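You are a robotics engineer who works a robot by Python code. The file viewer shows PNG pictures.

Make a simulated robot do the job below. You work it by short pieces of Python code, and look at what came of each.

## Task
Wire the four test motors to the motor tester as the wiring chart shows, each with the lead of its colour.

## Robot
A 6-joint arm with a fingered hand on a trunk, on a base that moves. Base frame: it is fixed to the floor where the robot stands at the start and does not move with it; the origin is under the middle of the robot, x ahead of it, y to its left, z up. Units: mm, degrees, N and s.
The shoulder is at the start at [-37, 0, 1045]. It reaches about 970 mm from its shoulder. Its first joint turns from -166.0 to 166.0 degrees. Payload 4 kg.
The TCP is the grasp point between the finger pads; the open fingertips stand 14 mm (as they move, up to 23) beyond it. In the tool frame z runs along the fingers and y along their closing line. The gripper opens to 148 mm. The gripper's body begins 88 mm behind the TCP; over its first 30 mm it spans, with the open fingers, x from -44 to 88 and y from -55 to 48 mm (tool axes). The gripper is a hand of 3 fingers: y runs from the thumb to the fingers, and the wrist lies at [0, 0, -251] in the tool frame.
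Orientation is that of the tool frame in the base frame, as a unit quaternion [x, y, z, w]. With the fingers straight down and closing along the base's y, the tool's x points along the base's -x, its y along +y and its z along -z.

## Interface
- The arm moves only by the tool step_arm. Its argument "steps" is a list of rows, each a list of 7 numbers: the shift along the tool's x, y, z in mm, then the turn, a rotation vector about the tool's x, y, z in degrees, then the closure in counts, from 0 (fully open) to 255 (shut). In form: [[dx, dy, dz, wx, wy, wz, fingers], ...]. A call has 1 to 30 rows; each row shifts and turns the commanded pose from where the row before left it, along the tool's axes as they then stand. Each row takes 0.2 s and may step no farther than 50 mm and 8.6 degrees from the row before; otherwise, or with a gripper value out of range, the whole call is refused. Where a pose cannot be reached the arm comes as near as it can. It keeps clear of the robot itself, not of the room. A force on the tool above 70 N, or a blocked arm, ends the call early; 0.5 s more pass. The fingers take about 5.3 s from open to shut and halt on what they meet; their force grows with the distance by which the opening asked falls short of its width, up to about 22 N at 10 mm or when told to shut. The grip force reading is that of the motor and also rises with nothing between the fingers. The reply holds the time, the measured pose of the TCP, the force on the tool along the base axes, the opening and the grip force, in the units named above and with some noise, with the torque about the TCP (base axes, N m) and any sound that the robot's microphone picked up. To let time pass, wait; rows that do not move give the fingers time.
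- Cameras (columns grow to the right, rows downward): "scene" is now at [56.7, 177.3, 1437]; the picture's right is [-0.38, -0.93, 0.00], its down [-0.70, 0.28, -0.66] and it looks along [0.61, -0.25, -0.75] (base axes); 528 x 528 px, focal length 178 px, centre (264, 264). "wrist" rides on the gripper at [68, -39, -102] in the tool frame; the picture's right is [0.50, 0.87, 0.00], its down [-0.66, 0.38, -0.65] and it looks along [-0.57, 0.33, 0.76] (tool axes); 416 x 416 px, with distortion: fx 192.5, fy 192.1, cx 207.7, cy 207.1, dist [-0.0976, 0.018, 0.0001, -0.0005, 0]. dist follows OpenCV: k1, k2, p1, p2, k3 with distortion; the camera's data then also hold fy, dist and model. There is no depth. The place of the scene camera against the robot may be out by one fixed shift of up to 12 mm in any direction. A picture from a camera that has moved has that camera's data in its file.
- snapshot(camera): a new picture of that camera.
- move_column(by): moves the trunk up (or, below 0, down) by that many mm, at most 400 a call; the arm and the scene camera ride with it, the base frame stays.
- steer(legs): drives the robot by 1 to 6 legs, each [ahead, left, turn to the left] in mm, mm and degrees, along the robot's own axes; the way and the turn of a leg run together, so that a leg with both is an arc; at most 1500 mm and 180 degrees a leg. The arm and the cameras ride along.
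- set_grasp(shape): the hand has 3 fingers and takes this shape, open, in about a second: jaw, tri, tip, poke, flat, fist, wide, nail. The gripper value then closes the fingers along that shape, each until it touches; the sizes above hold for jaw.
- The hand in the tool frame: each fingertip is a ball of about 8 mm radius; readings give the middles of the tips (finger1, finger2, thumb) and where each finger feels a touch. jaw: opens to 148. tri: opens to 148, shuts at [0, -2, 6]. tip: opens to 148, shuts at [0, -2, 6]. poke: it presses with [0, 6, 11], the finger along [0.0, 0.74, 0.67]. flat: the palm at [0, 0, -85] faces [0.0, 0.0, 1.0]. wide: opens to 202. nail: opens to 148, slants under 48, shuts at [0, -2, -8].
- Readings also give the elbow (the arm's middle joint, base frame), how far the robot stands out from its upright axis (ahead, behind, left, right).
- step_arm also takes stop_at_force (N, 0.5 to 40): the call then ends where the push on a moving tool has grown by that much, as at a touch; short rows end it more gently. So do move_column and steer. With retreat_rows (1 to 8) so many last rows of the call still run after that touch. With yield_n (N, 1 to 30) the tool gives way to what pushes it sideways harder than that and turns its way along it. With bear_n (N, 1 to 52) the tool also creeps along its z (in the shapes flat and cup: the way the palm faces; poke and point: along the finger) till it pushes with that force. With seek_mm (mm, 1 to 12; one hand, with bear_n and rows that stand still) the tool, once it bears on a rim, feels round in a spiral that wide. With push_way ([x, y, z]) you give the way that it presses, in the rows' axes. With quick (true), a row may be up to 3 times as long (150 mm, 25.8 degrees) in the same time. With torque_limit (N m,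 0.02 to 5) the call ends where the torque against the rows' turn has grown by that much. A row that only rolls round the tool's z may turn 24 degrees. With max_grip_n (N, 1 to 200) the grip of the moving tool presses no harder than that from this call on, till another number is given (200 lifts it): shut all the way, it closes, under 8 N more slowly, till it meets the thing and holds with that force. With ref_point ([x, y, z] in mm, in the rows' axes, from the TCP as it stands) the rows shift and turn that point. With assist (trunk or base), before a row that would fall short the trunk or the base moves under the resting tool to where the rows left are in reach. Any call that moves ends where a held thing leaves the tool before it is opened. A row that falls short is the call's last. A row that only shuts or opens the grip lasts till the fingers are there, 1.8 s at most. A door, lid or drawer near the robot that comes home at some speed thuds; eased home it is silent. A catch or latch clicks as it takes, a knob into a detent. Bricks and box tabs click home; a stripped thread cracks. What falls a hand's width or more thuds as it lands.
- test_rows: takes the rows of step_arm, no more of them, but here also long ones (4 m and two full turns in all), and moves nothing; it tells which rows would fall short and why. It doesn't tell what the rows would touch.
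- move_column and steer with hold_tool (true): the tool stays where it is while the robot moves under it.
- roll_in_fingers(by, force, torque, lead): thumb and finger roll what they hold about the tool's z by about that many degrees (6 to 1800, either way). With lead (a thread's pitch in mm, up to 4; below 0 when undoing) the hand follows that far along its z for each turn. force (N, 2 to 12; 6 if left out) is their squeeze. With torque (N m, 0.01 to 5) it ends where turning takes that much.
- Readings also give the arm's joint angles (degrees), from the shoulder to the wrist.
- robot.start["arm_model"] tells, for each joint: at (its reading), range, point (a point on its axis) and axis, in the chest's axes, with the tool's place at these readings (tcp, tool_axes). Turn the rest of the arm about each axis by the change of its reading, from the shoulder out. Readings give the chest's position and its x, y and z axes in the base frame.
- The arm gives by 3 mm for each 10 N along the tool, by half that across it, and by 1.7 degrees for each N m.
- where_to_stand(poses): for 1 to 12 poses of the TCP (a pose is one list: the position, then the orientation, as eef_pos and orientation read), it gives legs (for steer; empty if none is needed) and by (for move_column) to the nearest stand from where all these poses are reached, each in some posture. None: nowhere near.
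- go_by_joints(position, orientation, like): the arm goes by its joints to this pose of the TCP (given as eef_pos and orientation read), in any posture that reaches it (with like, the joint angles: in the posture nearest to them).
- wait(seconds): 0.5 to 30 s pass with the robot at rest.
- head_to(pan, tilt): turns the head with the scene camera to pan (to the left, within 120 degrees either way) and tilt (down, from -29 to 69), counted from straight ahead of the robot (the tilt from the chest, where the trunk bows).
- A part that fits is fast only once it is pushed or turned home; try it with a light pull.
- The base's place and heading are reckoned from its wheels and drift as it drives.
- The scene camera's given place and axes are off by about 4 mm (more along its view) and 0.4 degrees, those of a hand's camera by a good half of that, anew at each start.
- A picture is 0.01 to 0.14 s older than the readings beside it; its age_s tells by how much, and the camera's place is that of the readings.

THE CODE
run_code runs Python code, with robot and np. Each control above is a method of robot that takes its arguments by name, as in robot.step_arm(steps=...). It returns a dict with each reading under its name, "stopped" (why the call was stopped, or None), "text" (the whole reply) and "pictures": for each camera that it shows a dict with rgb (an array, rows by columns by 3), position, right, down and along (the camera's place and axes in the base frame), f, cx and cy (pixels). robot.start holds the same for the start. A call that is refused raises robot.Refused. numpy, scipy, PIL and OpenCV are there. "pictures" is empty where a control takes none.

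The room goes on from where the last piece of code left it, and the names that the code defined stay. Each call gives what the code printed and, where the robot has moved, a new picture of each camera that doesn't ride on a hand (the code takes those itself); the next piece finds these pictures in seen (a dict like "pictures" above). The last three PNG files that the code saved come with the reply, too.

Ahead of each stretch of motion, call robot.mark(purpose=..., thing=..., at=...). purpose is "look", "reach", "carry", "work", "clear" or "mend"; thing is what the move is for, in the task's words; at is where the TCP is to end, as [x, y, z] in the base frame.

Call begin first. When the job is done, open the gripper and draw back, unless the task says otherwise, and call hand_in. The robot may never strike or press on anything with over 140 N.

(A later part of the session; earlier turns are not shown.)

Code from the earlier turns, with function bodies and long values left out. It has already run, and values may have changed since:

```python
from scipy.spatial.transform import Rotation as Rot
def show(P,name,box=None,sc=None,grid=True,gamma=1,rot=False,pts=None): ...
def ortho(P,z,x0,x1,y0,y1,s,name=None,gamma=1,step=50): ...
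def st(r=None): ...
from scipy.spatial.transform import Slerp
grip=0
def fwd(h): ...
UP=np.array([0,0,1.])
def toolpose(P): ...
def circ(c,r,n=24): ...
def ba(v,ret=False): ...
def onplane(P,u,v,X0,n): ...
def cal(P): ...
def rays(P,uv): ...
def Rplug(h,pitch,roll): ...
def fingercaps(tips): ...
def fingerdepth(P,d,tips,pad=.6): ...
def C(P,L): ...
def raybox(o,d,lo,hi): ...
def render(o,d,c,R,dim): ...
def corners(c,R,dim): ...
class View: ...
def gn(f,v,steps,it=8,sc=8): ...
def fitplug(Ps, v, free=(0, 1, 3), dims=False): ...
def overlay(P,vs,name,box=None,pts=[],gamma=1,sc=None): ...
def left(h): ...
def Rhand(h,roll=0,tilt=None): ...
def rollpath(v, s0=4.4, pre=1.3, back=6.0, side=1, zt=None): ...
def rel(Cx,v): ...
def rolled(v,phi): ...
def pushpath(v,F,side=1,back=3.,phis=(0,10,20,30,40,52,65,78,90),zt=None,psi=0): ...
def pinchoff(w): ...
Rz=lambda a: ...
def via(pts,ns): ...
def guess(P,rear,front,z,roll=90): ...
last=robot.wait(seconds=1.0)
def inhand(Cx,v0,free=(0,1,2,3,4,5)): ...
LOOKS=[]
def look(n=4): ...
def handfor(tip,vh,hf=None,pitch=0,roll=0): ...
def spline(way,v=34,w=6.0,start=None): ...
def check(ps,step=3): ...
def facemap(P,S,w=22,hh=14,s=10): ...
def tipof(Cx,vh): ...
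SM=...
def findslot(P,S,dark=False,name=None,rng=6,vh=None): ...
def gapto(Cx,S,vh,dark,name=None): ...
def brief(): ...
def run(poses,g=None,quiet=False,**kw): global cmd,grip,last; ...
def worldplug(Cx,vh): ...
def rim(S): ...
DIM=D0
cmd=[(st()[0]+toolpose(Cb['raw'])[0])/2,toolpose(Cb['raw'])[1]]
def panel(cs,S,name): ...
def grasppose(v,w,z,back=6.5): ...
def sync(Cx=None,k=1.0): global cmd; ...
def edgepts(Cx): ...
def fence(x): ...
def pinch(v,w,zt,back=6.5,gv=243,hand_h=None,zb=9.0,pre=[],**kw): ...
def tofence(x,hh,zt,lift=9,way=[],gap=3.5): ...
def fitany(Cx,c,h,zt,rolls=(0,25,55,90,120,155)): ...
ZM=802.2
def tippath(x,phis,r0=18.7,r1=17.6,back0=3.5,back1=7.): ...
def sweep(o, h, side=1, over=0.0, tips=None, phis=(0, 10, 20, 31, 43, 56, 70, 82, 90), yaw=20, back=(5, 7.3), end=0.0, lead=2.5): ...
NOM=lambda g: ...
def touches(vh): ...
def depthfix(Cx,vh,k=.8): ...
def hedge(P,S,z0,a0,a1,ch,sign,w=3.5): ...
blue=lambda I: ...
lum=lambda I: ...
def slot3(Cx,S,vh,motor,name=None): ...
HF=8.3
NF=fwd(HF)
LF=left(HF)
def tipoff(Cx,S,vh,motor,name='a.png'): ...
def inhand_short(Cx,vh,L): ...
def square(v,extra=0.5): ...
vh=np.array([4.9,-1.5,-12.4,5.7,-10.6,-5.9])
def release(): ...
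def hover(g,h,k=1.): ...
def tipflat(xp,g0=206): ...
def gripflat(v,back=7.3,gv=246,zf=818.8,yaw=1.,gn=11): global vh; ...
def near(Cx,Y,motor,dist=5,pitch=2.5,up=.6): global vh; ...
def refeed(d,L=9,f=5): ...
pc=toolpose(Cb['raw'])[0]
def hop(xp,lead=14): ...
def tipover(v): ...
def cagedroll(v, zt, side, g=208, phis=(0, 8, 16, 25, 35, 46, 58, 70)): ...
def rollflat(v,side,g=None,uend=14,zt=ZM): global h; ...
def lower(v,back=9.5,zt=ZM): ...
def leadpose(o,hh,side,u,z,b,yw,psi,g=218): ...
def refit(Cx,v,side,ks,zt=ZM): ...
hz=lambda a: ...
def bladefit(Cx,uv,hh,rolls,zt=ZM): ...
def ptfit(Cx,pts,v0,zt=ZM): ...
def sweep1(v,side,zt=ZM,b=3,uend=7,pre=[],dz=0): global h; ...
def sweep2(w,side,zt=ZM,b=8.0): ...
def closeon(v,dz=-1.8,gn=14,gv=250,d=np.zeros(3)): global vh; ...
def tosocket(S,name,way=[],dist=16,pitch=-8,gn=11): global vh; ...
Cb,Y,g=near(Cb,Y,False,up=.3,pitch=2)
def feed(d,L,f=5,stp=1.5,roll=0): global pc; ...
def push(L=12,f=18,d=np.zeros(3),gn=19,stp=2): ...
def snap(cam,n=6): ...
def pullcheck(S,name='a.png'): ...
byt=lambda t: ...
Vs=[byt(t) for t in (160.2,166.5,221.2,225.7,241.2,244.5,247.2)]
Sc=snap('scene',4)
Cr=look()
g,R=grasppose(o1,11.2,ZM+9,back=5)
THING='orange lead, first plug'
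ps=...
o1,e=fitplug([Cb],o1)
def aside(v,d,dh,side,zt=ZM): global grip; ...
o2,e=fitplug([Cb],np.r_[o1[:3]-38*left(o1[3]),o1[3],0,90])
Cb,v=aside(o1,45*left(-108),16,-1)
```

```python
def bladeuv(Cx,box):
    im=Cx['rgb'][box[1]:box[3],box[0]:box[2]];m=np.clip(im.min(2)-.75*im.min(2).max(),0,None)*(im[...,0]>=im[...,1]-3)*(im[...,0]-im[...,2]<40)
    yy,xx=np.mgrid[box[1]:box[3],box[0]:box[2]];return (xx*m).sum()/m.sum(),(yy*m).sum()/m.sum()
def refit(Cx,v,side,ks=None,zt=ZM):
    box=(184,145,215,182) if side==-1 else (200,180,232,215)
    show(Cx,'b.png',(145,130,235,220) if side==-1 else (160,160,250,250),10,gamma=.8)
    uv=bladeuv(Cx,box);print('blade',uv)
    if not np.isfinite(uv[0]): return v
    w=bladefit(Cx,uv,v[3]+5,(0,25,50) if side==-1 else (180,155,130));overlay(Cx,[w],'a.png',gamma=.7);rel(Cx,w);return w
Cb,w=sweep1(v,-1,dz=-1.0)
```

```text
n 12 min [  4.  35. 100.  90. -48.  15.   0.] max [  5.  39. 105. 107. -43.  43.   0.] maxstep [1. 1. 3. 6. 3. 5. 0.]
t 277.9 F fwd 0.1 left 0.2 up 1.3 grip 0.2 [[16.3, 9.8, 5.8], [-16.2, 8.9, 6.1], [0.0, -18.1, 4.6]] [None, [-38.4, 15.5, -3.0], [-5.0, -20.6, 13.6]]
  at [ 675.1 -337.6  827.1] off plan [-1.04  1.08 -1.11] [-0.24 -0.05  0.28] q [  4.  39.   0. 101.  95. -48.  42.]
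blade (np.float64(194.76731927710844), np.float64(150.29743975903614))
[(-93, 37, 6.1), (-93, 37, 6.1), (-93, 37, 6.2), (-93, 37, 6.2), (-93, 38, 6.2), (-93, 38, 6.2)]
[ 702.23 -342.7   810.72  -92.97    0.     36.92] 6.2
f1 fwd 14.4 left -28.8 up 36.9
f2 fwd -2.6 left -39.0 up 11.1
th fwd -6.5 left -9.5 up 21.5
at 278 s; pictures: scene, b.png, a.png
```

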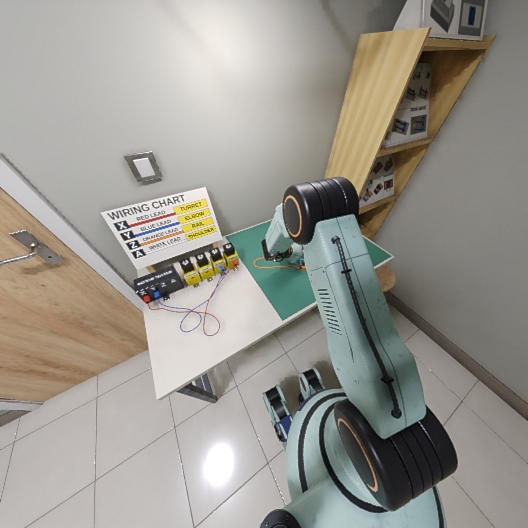

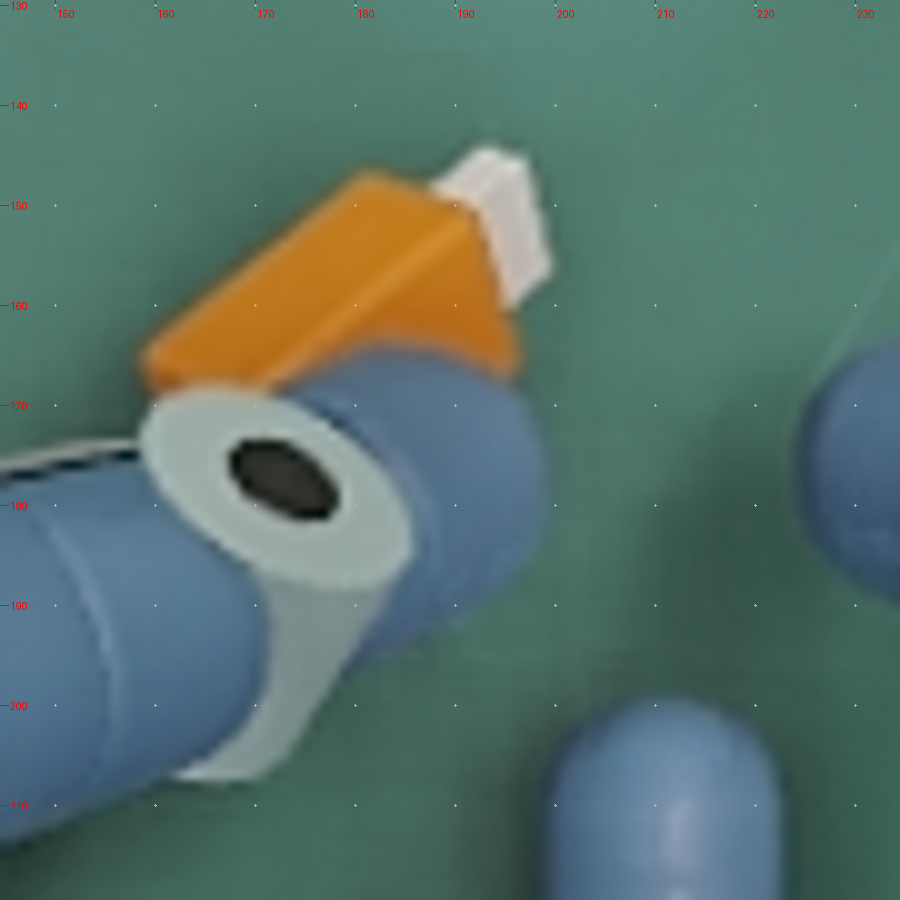

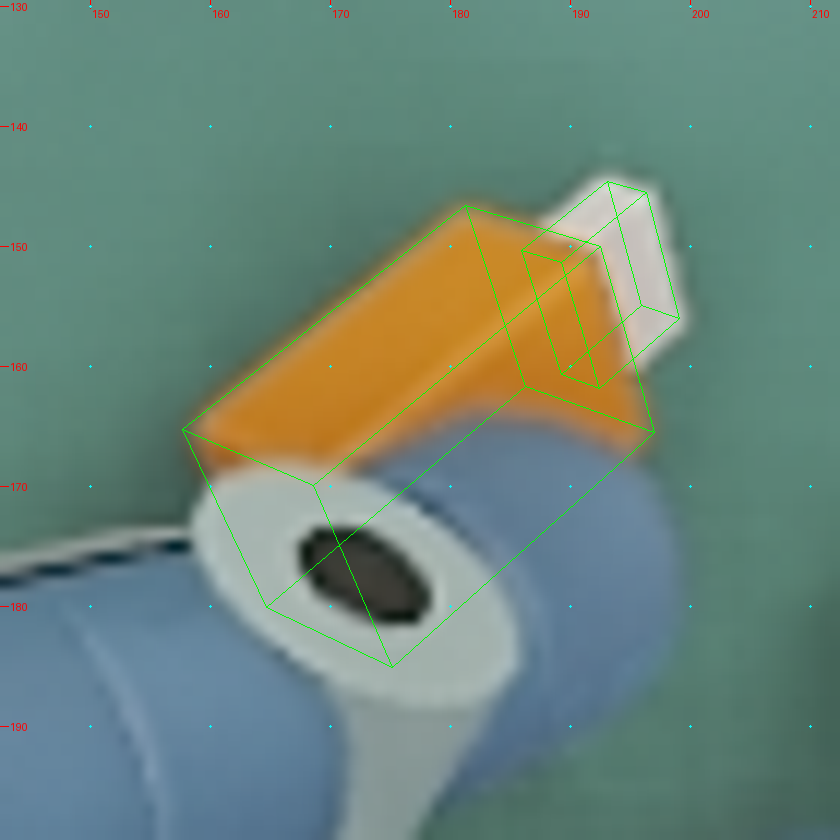

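```python
def rollon(w,side,T=((2.5,.3),(5,.6),(7.5,1.),(10,1.7),(12.5,2.))):
    p0,R=cmd[0].copy(),cmd[1];l=-side*left(w[3])
    run([(p0+u*l+z*UP,R) for u,z in T])
    Cx=look();v=w.copy();v[3]-=1;return Cx,refit(Cx,v,side)
Cb,w=rollon(w,-1)
```

```text
t 279.6 F fwd 1.4 left -1.0 up 0.9 grip 0.1 [[16.3, 9.8, 5.8], [-16.2, 8.9, 6.1], [-0.3, -20.2, 6.3]] [None, None, [-4.3, -20.7, 15.9]]
  at [ 687.2 -338.7  829.2] off plan [-1.43  0.63 -1.01] [-0.29 -0.21  0.17] q [  4.  40.   0.  98.  97. -48.  40.]
blade (np.float64(197.1297177947975), np.float64(159.9175809011247))
[(-94, 1, 4.7), (-94, 1, 4.8), (-93, 1, 5.1), (-94, 1, 5.1), (-94, 2, 5.4), (-93, 1, 5.8)]
[ 707.88 -340.84  807.95  -94.21    0.      1.51] 5.5
f1 fwd 14.7 left -22.9 up 38.9
f2 fwd -2.0 left -33.4 up 13.1
th fwd -6.4 left -1.7 up 22.0
at 280 s; pictures: scene, b.png, a.png
```

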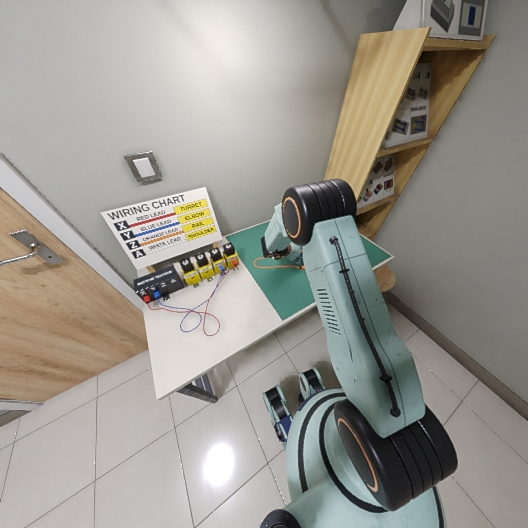

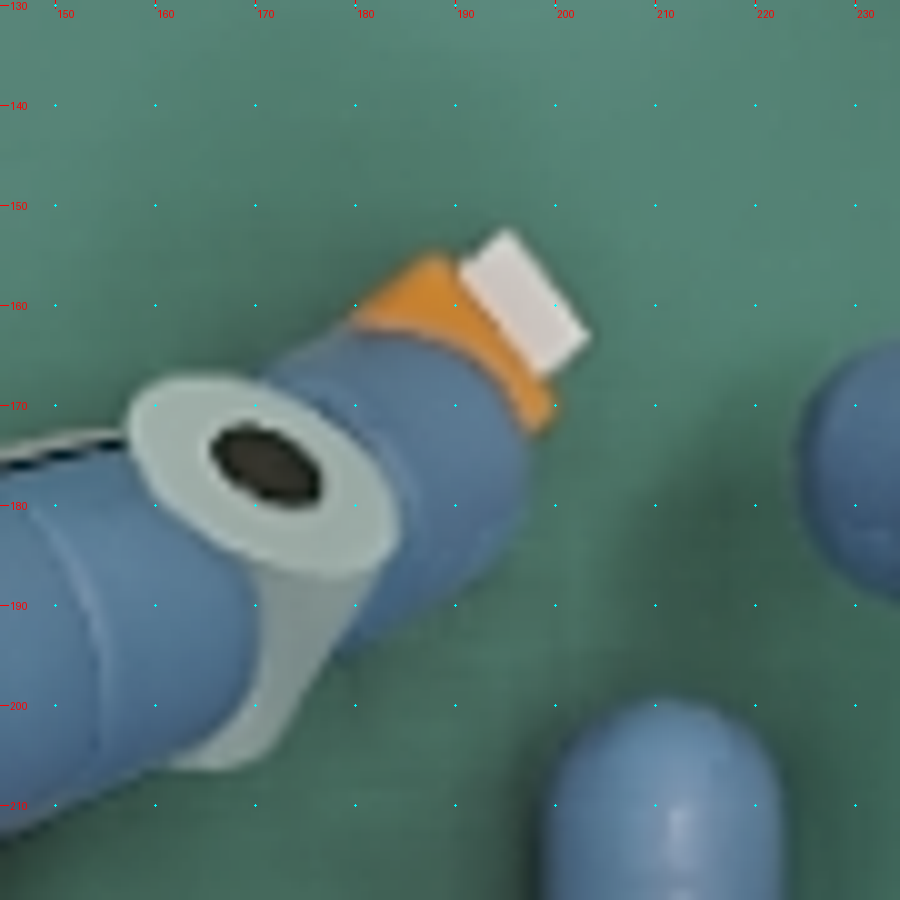

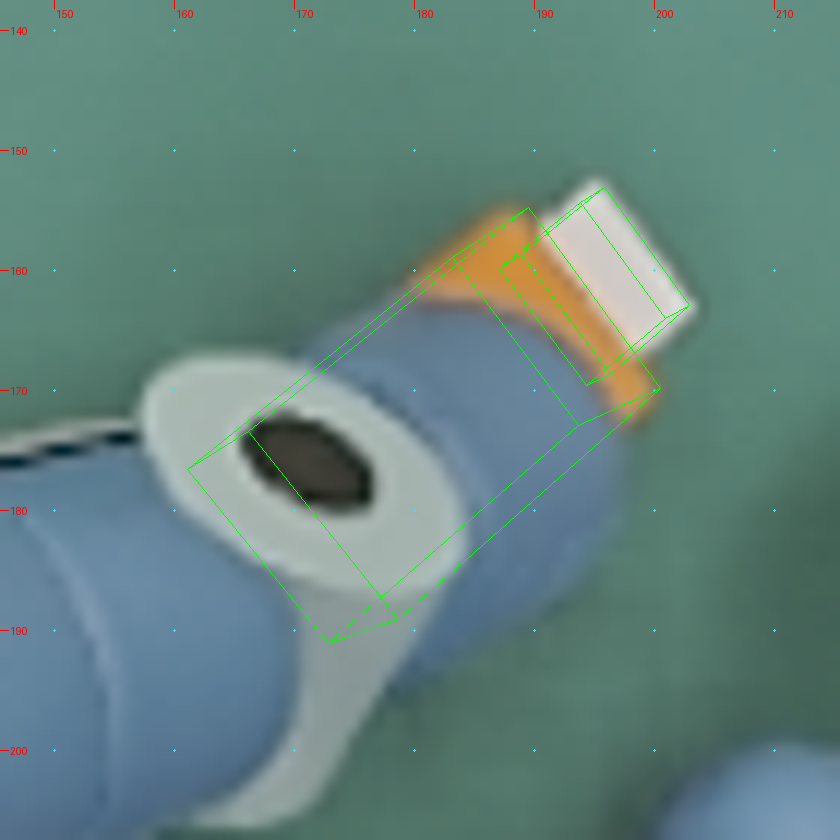

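```python
def sweep2(w,side,zt=ZM,b=8.0,dz=0,b0=None):
    Cx=LOOKS[-1];hh=w[3];o=np.r_[w[:2],zt];off=toolpose(Cx['raw'])[0]-cmd[0];off[2]=.3*(off[2]+st()[0][2]-cmd[0][2]);b0=b-3 if b0 is None else b0
    T=((2,22+dz,b0,6,-21,224),(7.5,22+dz,(b0+2*b)/3,2,-22,224),(12,21.8+dz,b,0,-22,224),(15.5,20.2+dz,b,0,-18.5,218),(17.3,16.5+dz/2,b,0,-12.5,218),(17.4,12.8,b,0,-6,218),(16.8,9.6,b,0,0,218))
    ps=[leadpose(o-off,hh,side,*t) for t in T]
    assert check(ps);run(ps,[t[-1] for t in T])
    Cx=look();w=fitany(Cx,w,hh,zt,(0,30,90,150));overlay(Cx,[w],'b.png',gamma=.6);rel(Cx,w);return Cx,w
Cb,w=sweep2(w,-1,dz=.6,b0=7)
```

```text
n 7 min [  3.  40.  73.  94. -63.   5.   0.] max [  4.  50.  98. 124. -47.  46.   0.] maxstep [ 0.  2.  5.  7.  5. 11.  0.]
t 281.7 F fwd 0.7 left -0.2 up 0.3 grip 0.1 [[16.0, 8.6, 5.8], [-16.2, 8.9, 6.1], [0.1, -19.0, 5.5]] None
  at [ 710.6 -335.7  822.7] off plan [-0.27  1.28 -0.84] [-0.22  0.13  0.23] q [  3.  50.   0.  73. 124. -63.   5.]
[(5, 9.5), (184, 10.2), (4, 10.3), (91, 10.7)]
[ 710.09 -342.66  808.36  -86.02    0.      4.7 ] 9.6
f1 fwd 10.5 left -0.5 up 30.2
f2 fwd -9.9 left -14.1 up 9.3
th fwd -5.7 left 17.9 up 9.8
at 282 s; pictures: scene, b.png
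```

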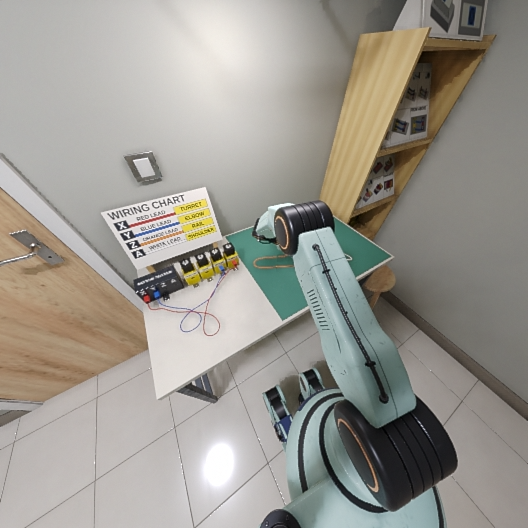

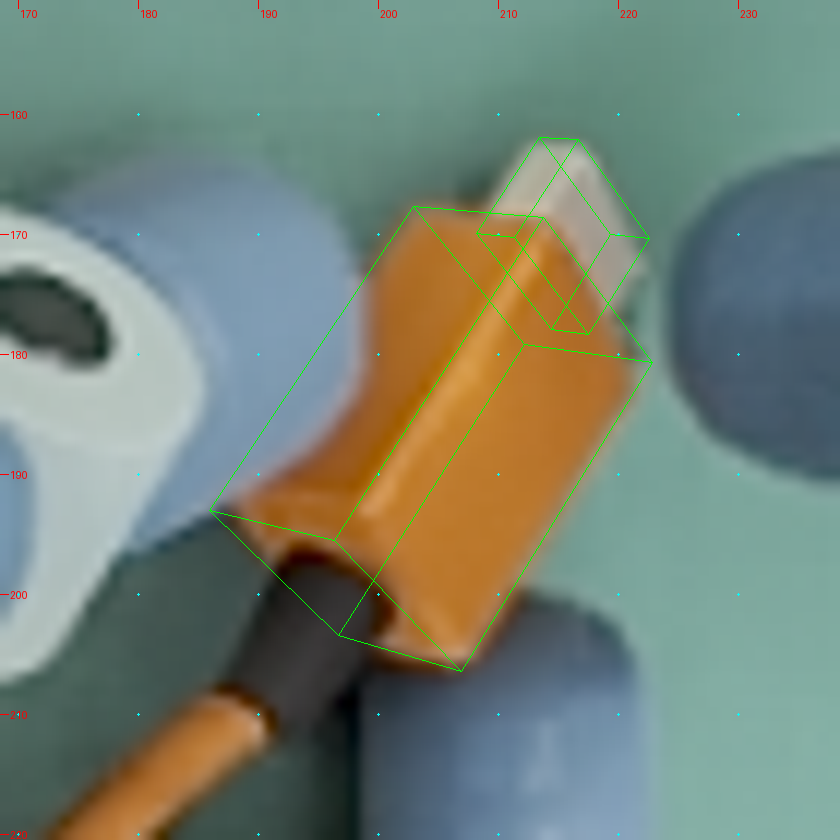

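```python
Cb=closeon(w,dz=-2.0,gn=11)
T=np.array(last['fingertips']);tp=last['touch'];ok=tp and all(tp) and np.linalg.norm(T[1]-T[2])>24 and vh[0]>4 and abs(vh[5])<15;print(ok,np.linalg.norm(T[1]-T[2]))
```

```text
t 283.4 F fwd -0.8 left -0.1 up 1.0 grip 7.9 [[4.1, 2.9, 2.1], [-11.2, 9.4, 6.3], [0.2, -14.3, 5.4]] [[0.1, 3.2, 9.1], [-8.6, 3.8, 4.6], [-2.7, -10.0, 5.8]]
  at [ 710.3 -335.8  821. ] off plan [-0.57  1.18 -0.54] [-0.3  -0.02  0.13] q [  3.  50.   0.  74. 124. -62.   5.]
[ 712.02 -343.25  807.8   -94.86    0.    -13.5 ] 9.8
f1 fwd -2.0 left -2.3 up 22.7
f2 fwd -5.3 left -15.6 up 12.4
th fwd -7.7 left 10.6 up 11.6
vh [  6.85   1.76 -12.6   -0.73  -0.21 -13.54] free pitch (array([  8.28,  -1.42, -12.6 ,   6.75,  -8.92,  -3.9 ]), 6.0) raw [ 710.76 -336.25  820.38]
True 26.314634711506066
at 283 s; pictures: scene, a.png
```

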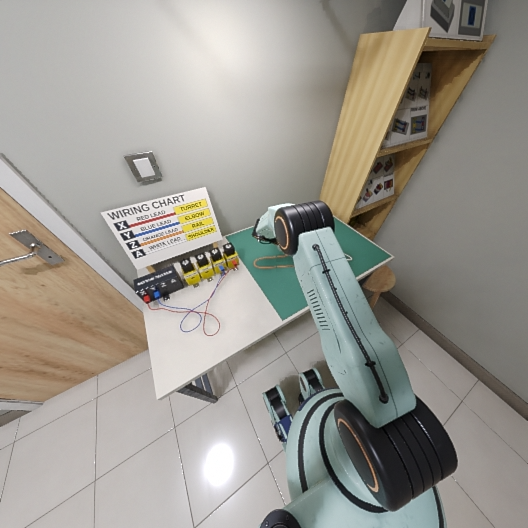

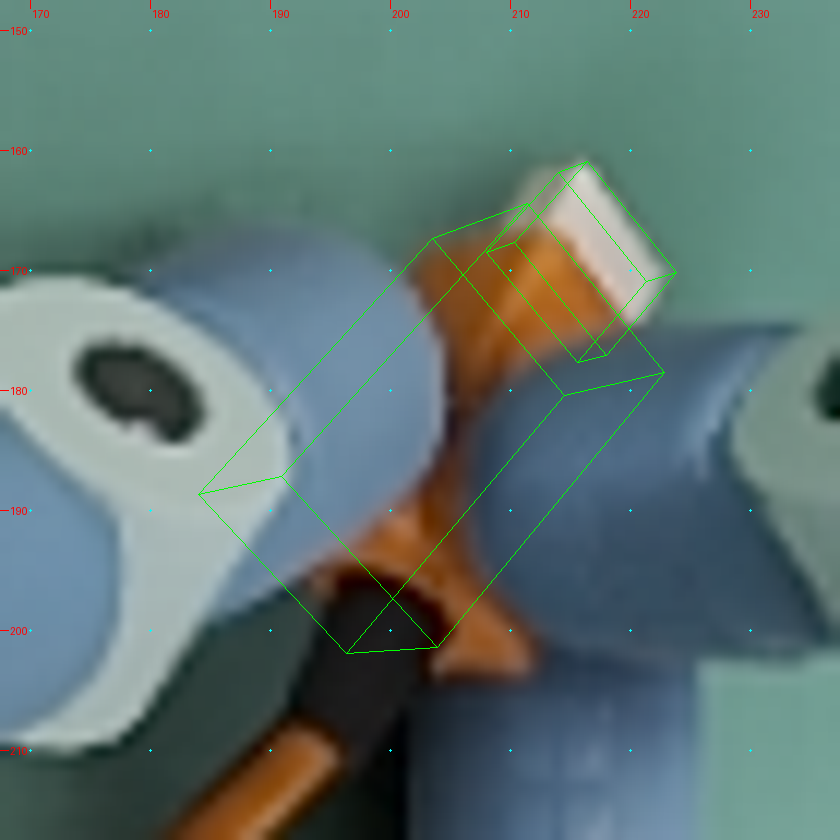

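```python
vh=np.array([8.4,-1.3,-13.1,7,-9,-3.])
S=np.r_[SM['RAIL'][:2],840.15]+1.3*NF;h=HF;sync(k=.8)
Cb=tosocket(S,'RAIL motor',way=[(np.array([645,-200,880.]),Rhand(-60)),(np.array([618,-10,895.]),Rhand(-12,tilt=44))])
if not last['stopped']: Y,g=slot3(Cb,S,vh,True,'a.png')
```

```text
sync [-0.34  0.96 -0.86] [-0.22 -0.02  0.08]
n 22 min [-28.  14.  74.  32. -63.   4.   0.] max [  3.  49. 131. 124. -29.  46.   0.] maxstep [3. 5. 8. 8. 4. 7. 0.]
t 288.2 F fwd -0.3 left -1.0 up -0.4 grip 7.8 [[3.7, 1.9, 2.1], [-9.5, 9.7, 6.2], [0.2, -14.3, 5.4]] [[-0.8, 1.2, 7.5], [-7.8, 3.9, 4.9], [-0.7, -9.0, 6.2]]
  at [676.7 100.9 849. ] off plan [-2.47  1.09 -3.02] [-0.36 -0.05 -0.01] q [-28.  31.   0. 122.  33. -42.  45.]
vh [  8.24  -1.66 -13.1    5.13 -14.03  -5.25] 11.6
score 0.98 bottom -39.06 lo 13.70 hi 25.35 depth by z 3.3 by scale [2.7 1.5] slot [727.21 106.06 840.4 ] | gap fwd 19.1 left -1.2 up 5.0 angles [ 8.51 -6.13 -4.19] off cmd [-0.13  2.5  -2.69]
at 288 s; pictures: scene, b.png, c.png, a.png
```

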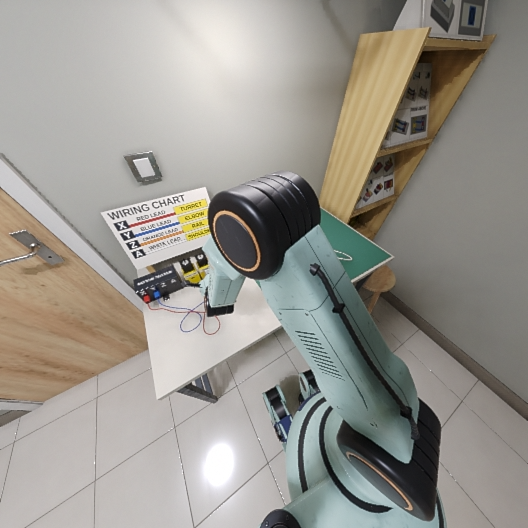

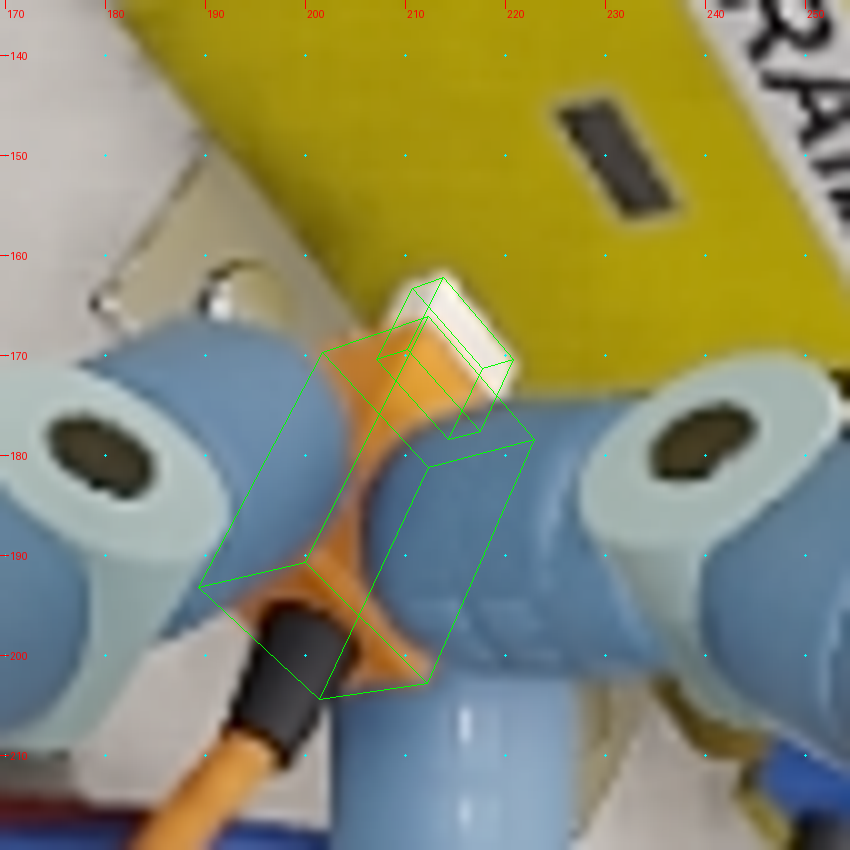

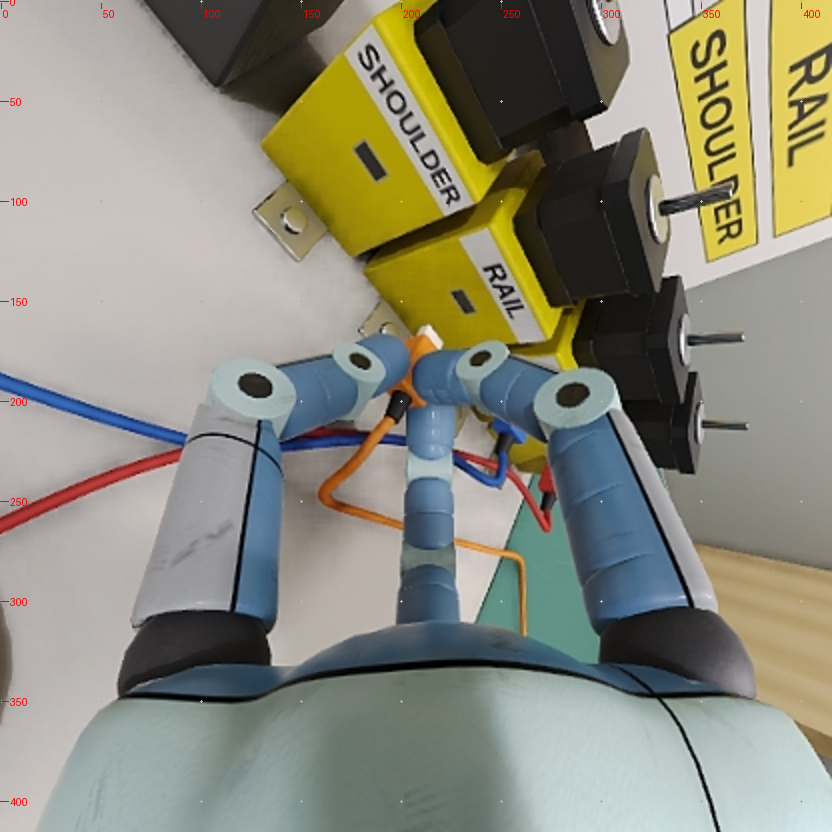

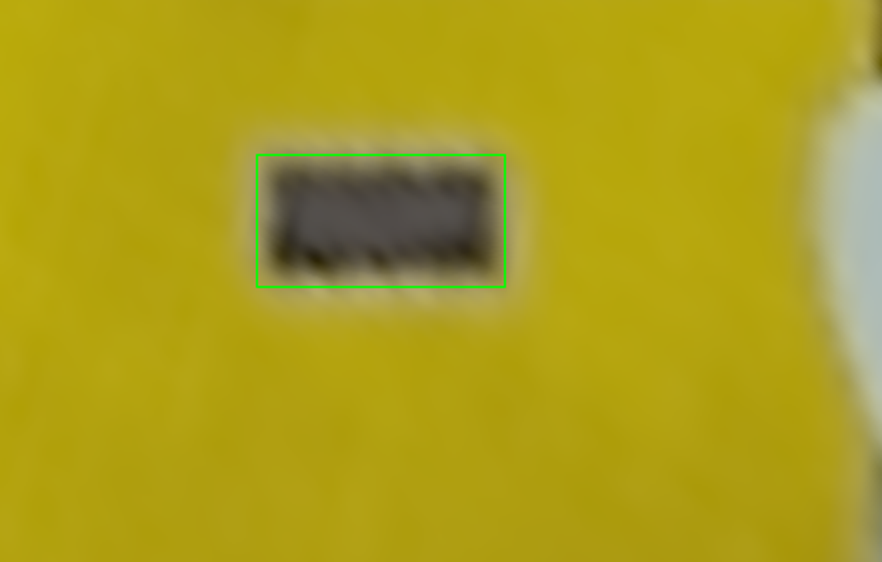

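```python
Cb,Y,g=near(Cb,Y-1*NF,True,up=0,pitch=1.5);d=tipoff(Cb,Y,vh,True,'c.png')
```

```text
t 289.3 F fwd 0.2 left -0.4 up 0.1 grip 7.6 [[3.7, 1.9, 2.1], [-9.5, 9.7, 6.2], [0.3, -15.1, 5.8]] [[-0.8, 2.2, 7.4], [-8.2, 4.0, 5.7], [-2.2, -9.7, 6.0]]
  at [688.9  99.8 851.5] off plan [-1.86 -0.07 -1.68] [-0.38 -0.13 -0.04] q [-27.  34.   0. 122.  26. -52.  54.]
vh [  8.3   -1.44 -13.1    5.98 -14.16  -5.25] 14.9
score 0.97 bottom -40.44 lo 13.95 hi 25.97 depth by z -0.1 by scale [-0.5 -1. ] slot [725.92 106.04 840.34] | gap fwd 5.8 left 1.0 up -0.2 angles [ 9.13  1.43 -1.93] off cmd [-1.07  1.12 -2.53]
score 0.97 seen offset left 4.9 up 5.2 | per mm of gap: left 0.68 up 0.93 | reading gap 5.8 tip z 840.6 angles [ 9.13  1.49 -1.87]
at 289 s; pictures: scene, b.png, a.png, c.png
```

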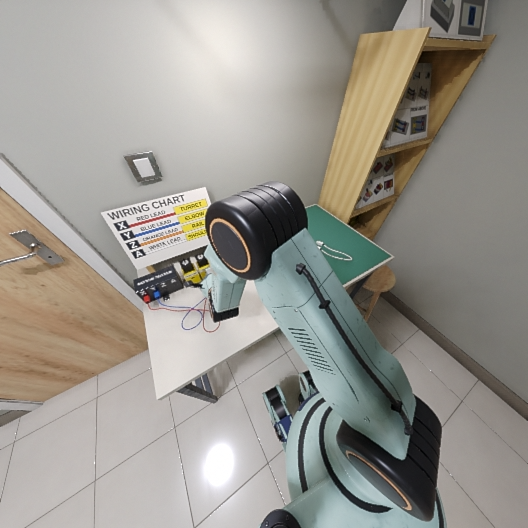

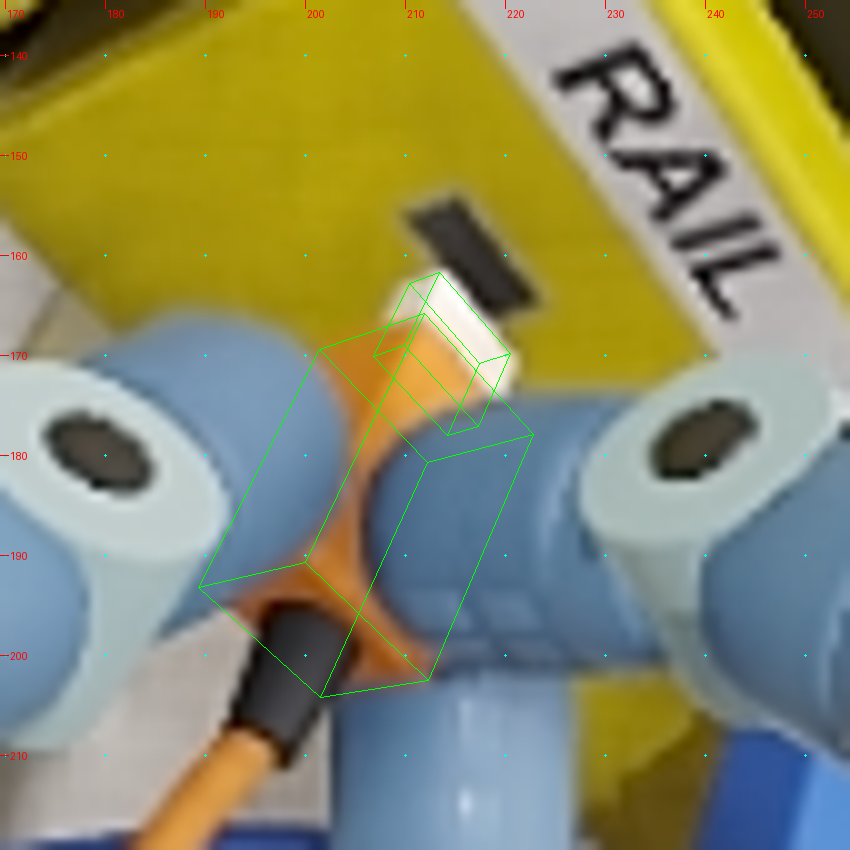

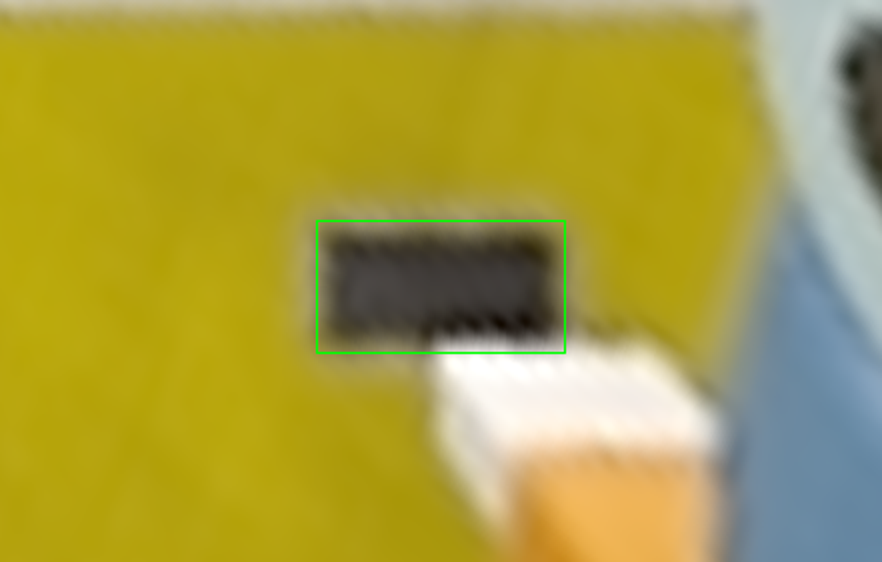

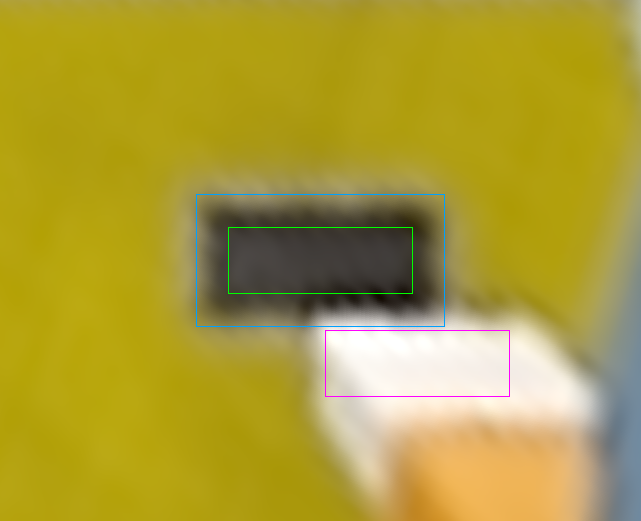

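```python
feed(1.4*LF+.1*UP,11)
Cb=look();d=tipoff(Cb,Y,vh,True);show(Cb,'b.png',(170,135,255,220),10,gamma=.8);dd=(toolpose(Cb['raw'])[0]+st()[0])/2-pc;print('moved',dd@NF,dd@LF,dd[2])
```

```text
t 291.5 F fwd -0.8 left 0.8 up 0.7 grip 10.4 [[3.7, 1.9, 2.1], [-10.0, 10.7, 5.7], [-0.1, -14.7, 6.2]] [[-0.2, 4.2, 9.7], [-8.3, 4.1, 5.5], [-2.0, -8.9, 6.5]]
   >> stopped in row 8: the force on the tool changed by as much as was asked; the commanded pose now lies on the row's line, as far along as the tool got
  at [697.5 103.4 851.3] off plan [-3.95  0.55 -1.98] [-0.32 -0.19  0.12] q [-27.  35.   0. 121.  26. -51.  53.]
score 0.5 seen offset left -1.7 up -0.7 | per mm of gap: left 0.68 up 0.95 | reading gap -2.0 tip z 840.1 angles [ 7.98 -1.    2.32]
moved 8.66826827692019 2.2597781466780984 0.11611635088797811
at 292 s; pictures: scene, a.png, b.png
```

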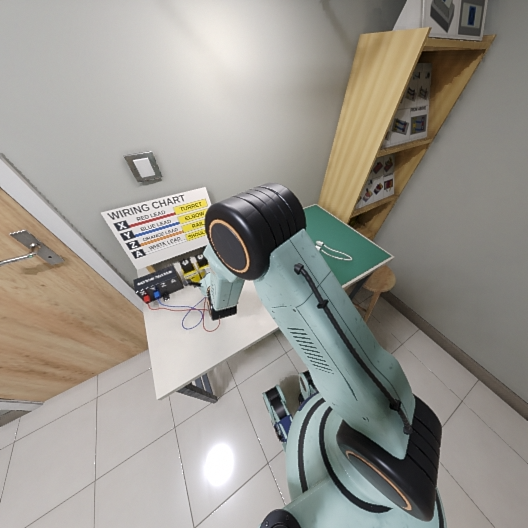

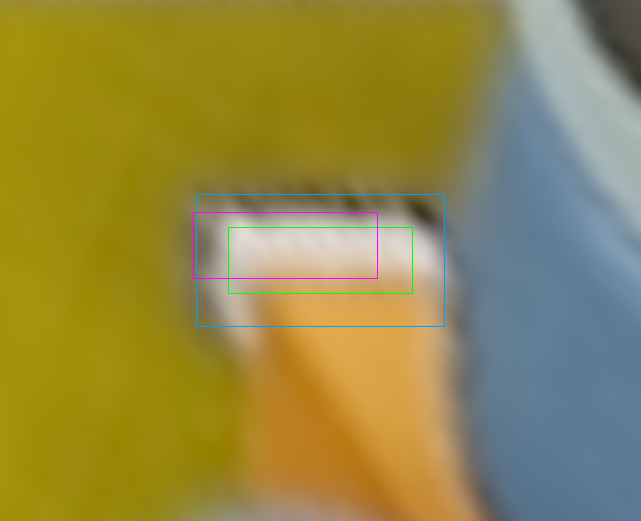

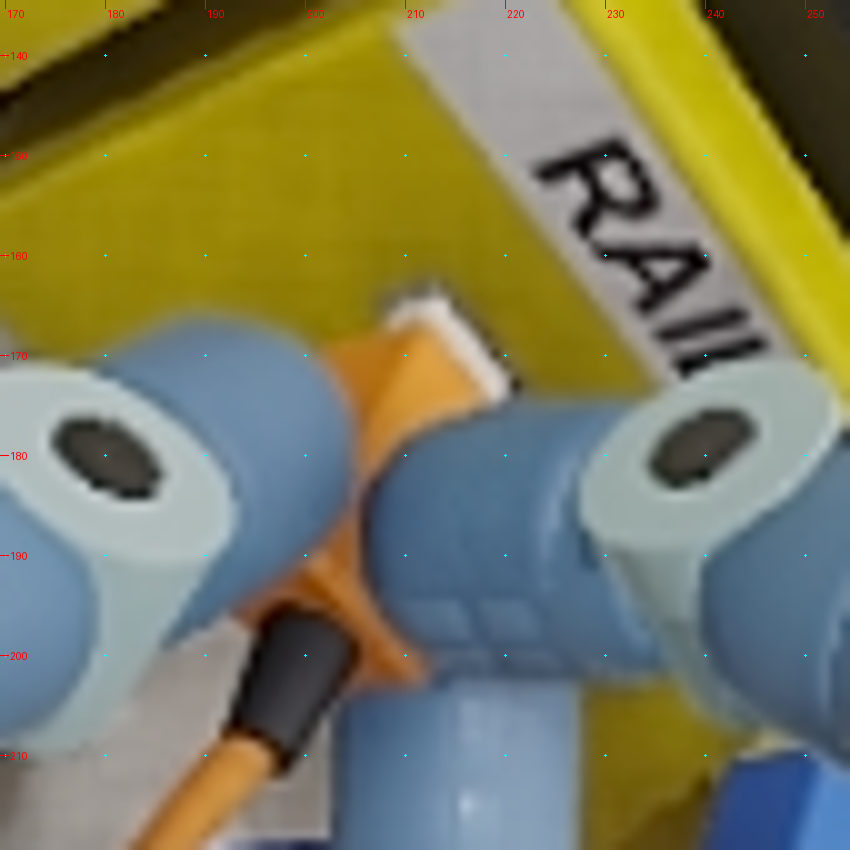

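```python
Cb=push(15,21,d=1.5*UP+.5*LF)
if 'snap' in last['text']: print('pull',pullcheck(Y,'c.png'))
```

```text
t 293.5 F fwd -17.6 left -1.2 up 4.5 grip 19.1 [[2.2, 1.8, 0.1], [-9.5, 10.5, 4.6], [0.6, -12.3, 4.5]] [[-2.5, 3.2, 6.6], [-7.4, 5.7, 4.5], [-2.3, -8.6, 5.5]]
  at [705.8 104.  856.5] off plan [-6.47 -2.06  3.7 ] [-0.46  0.03  0.02] q [-27.  35.   0. 119.  27. -49.  52.]
moved 15.9 1.9 4.4
at 293 s; pictures: scene, b.png, a.png
```

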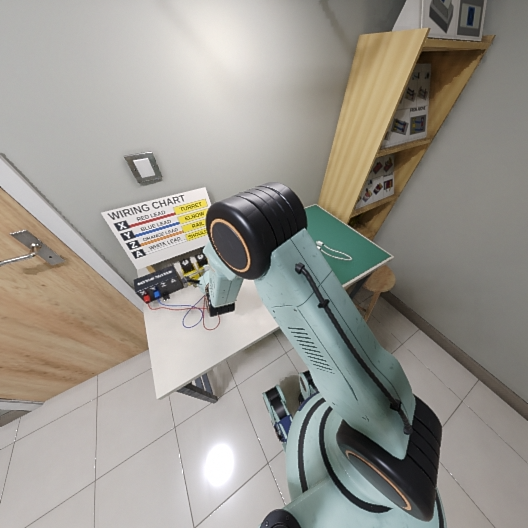

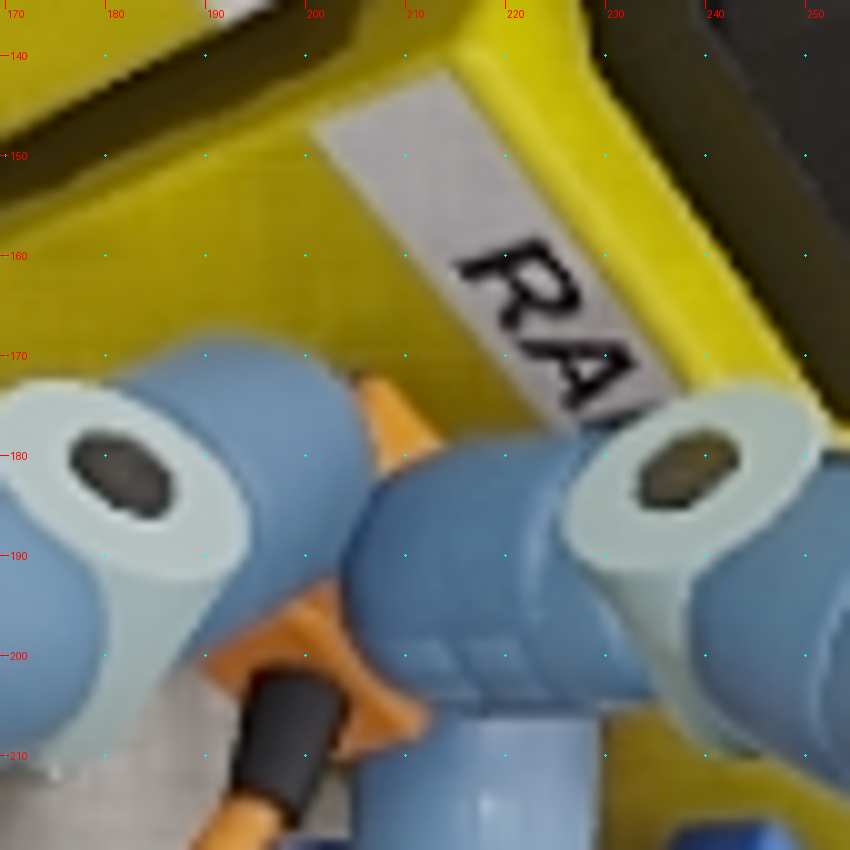

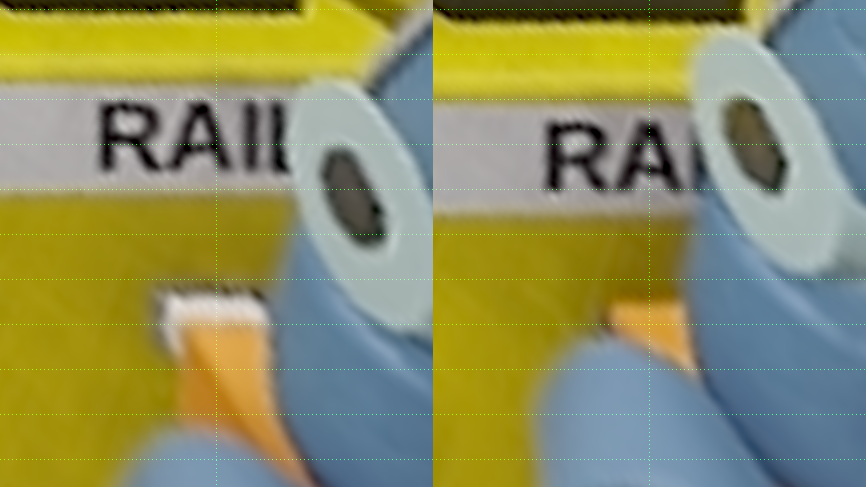

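```python
D0=DIM[3];DIM[3]=1.5
try:
    for p_ in (-14,-20,-26):
        v0=vh.copy();v0[0]-=3.5;v0[4]=p_;Q,v5,e=inhand(Cb,v0,free=(0,1,3,4,5));print(v5,e,tipof(Cb,v5)[1])
        if p_==-20: overlay(Q,[v5],'a.png',box=(175,160,235,220),gamma=.8);vj=v5
finally: DIM[3]=D0
print(last['moment'],last['force'])
```

```text
[  4.68  -0.21 -13.1   22.38 -12.99  40.51] 12.1 [25.06  2.7  39.33]
[  4.54  -1.03 -13.1   18.43 -15.17  35.6 ] 11.4 [21.21  0.57 35.49]
[  3.04  -0.89 -13.1   14.31 -23.64  17.18] 11.8 [17.37 -7.93 18.2 ]
[-0.05, 0.07, -0.02] [-17.2, -3.7, 4.5]
at 293 s; pictures: a.png
```

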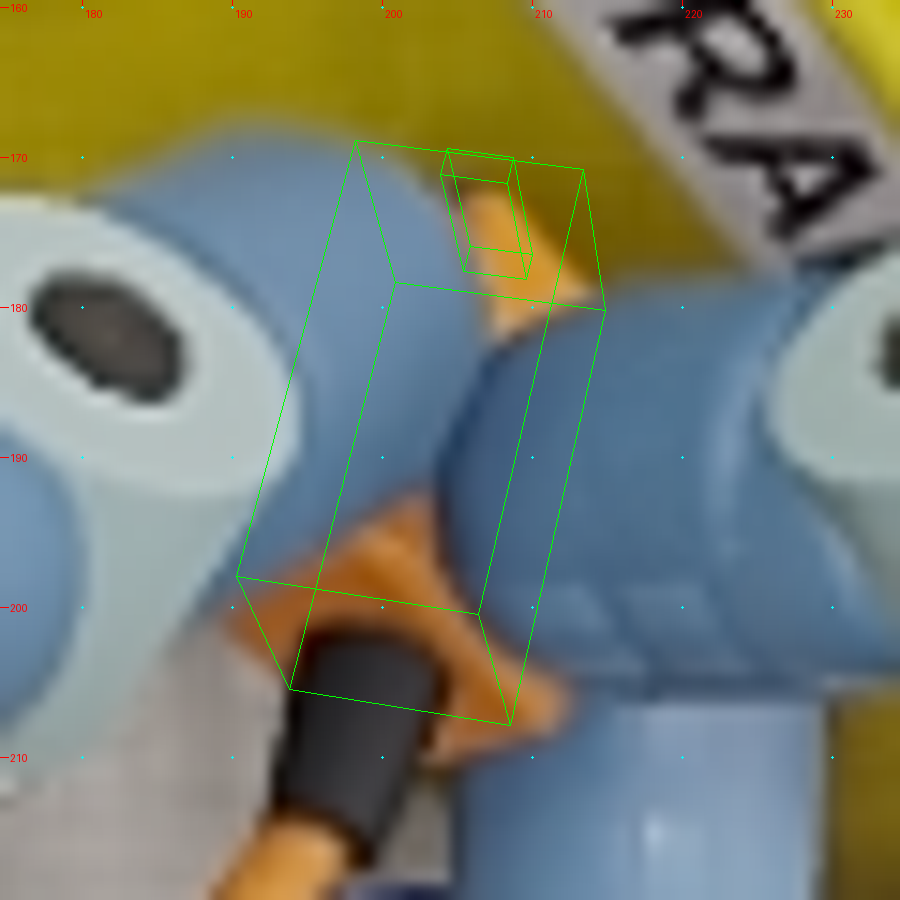

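```python
Cb=push(1.5,9,d=-3.2*UP-.3*LF,stp=.5)
if 'snap' in last['text']: print('pull',pullcheck(Y,'c.png'))
```

```text
t 294.3 F fwd -15.1 left 0.1 up 6.6 grip 18.9 [[2.2, 1.8, 0.1], [-9.5, 10.5, 4.6], [0.6, -12.3, 4.5]] [[-3.0, 4.2, 7.6], [-7.5, 6.1, 4.7], [-2.5, -8.0, 4.9]]
   >> heard: snap
  at [707.8 105.2 854.1] off plan [-6.   -0.78  4.5 ] [-0.38 -0.13 -0.04] q [-26.  35.   0. 119.  26. -50.  52.]
moved 18.9 2.4 2.6
t 295.4 F fwd 3.6 left 1.2 up 3.2 grip 18.7 [[3.3, 1.8, 0.8], [-9.5, 10.5, 4.6], [-0.1, -13.2, 4.6]] [[-2.1, 4.4, 8.6], [-5.6, 6.7, 4.7], [-2.0, -8.6, 5.4]]
  at [704.5 104.3 852.5] off plan [ 1.79 -0.09  1.25] [-0.29 -0.5   0.19] q [-27.  35.   0. 120.  26. -51.  53.]
pull 3.628349854486899
at 295 s; pictures: scene, b.png, a.png, c.png
```

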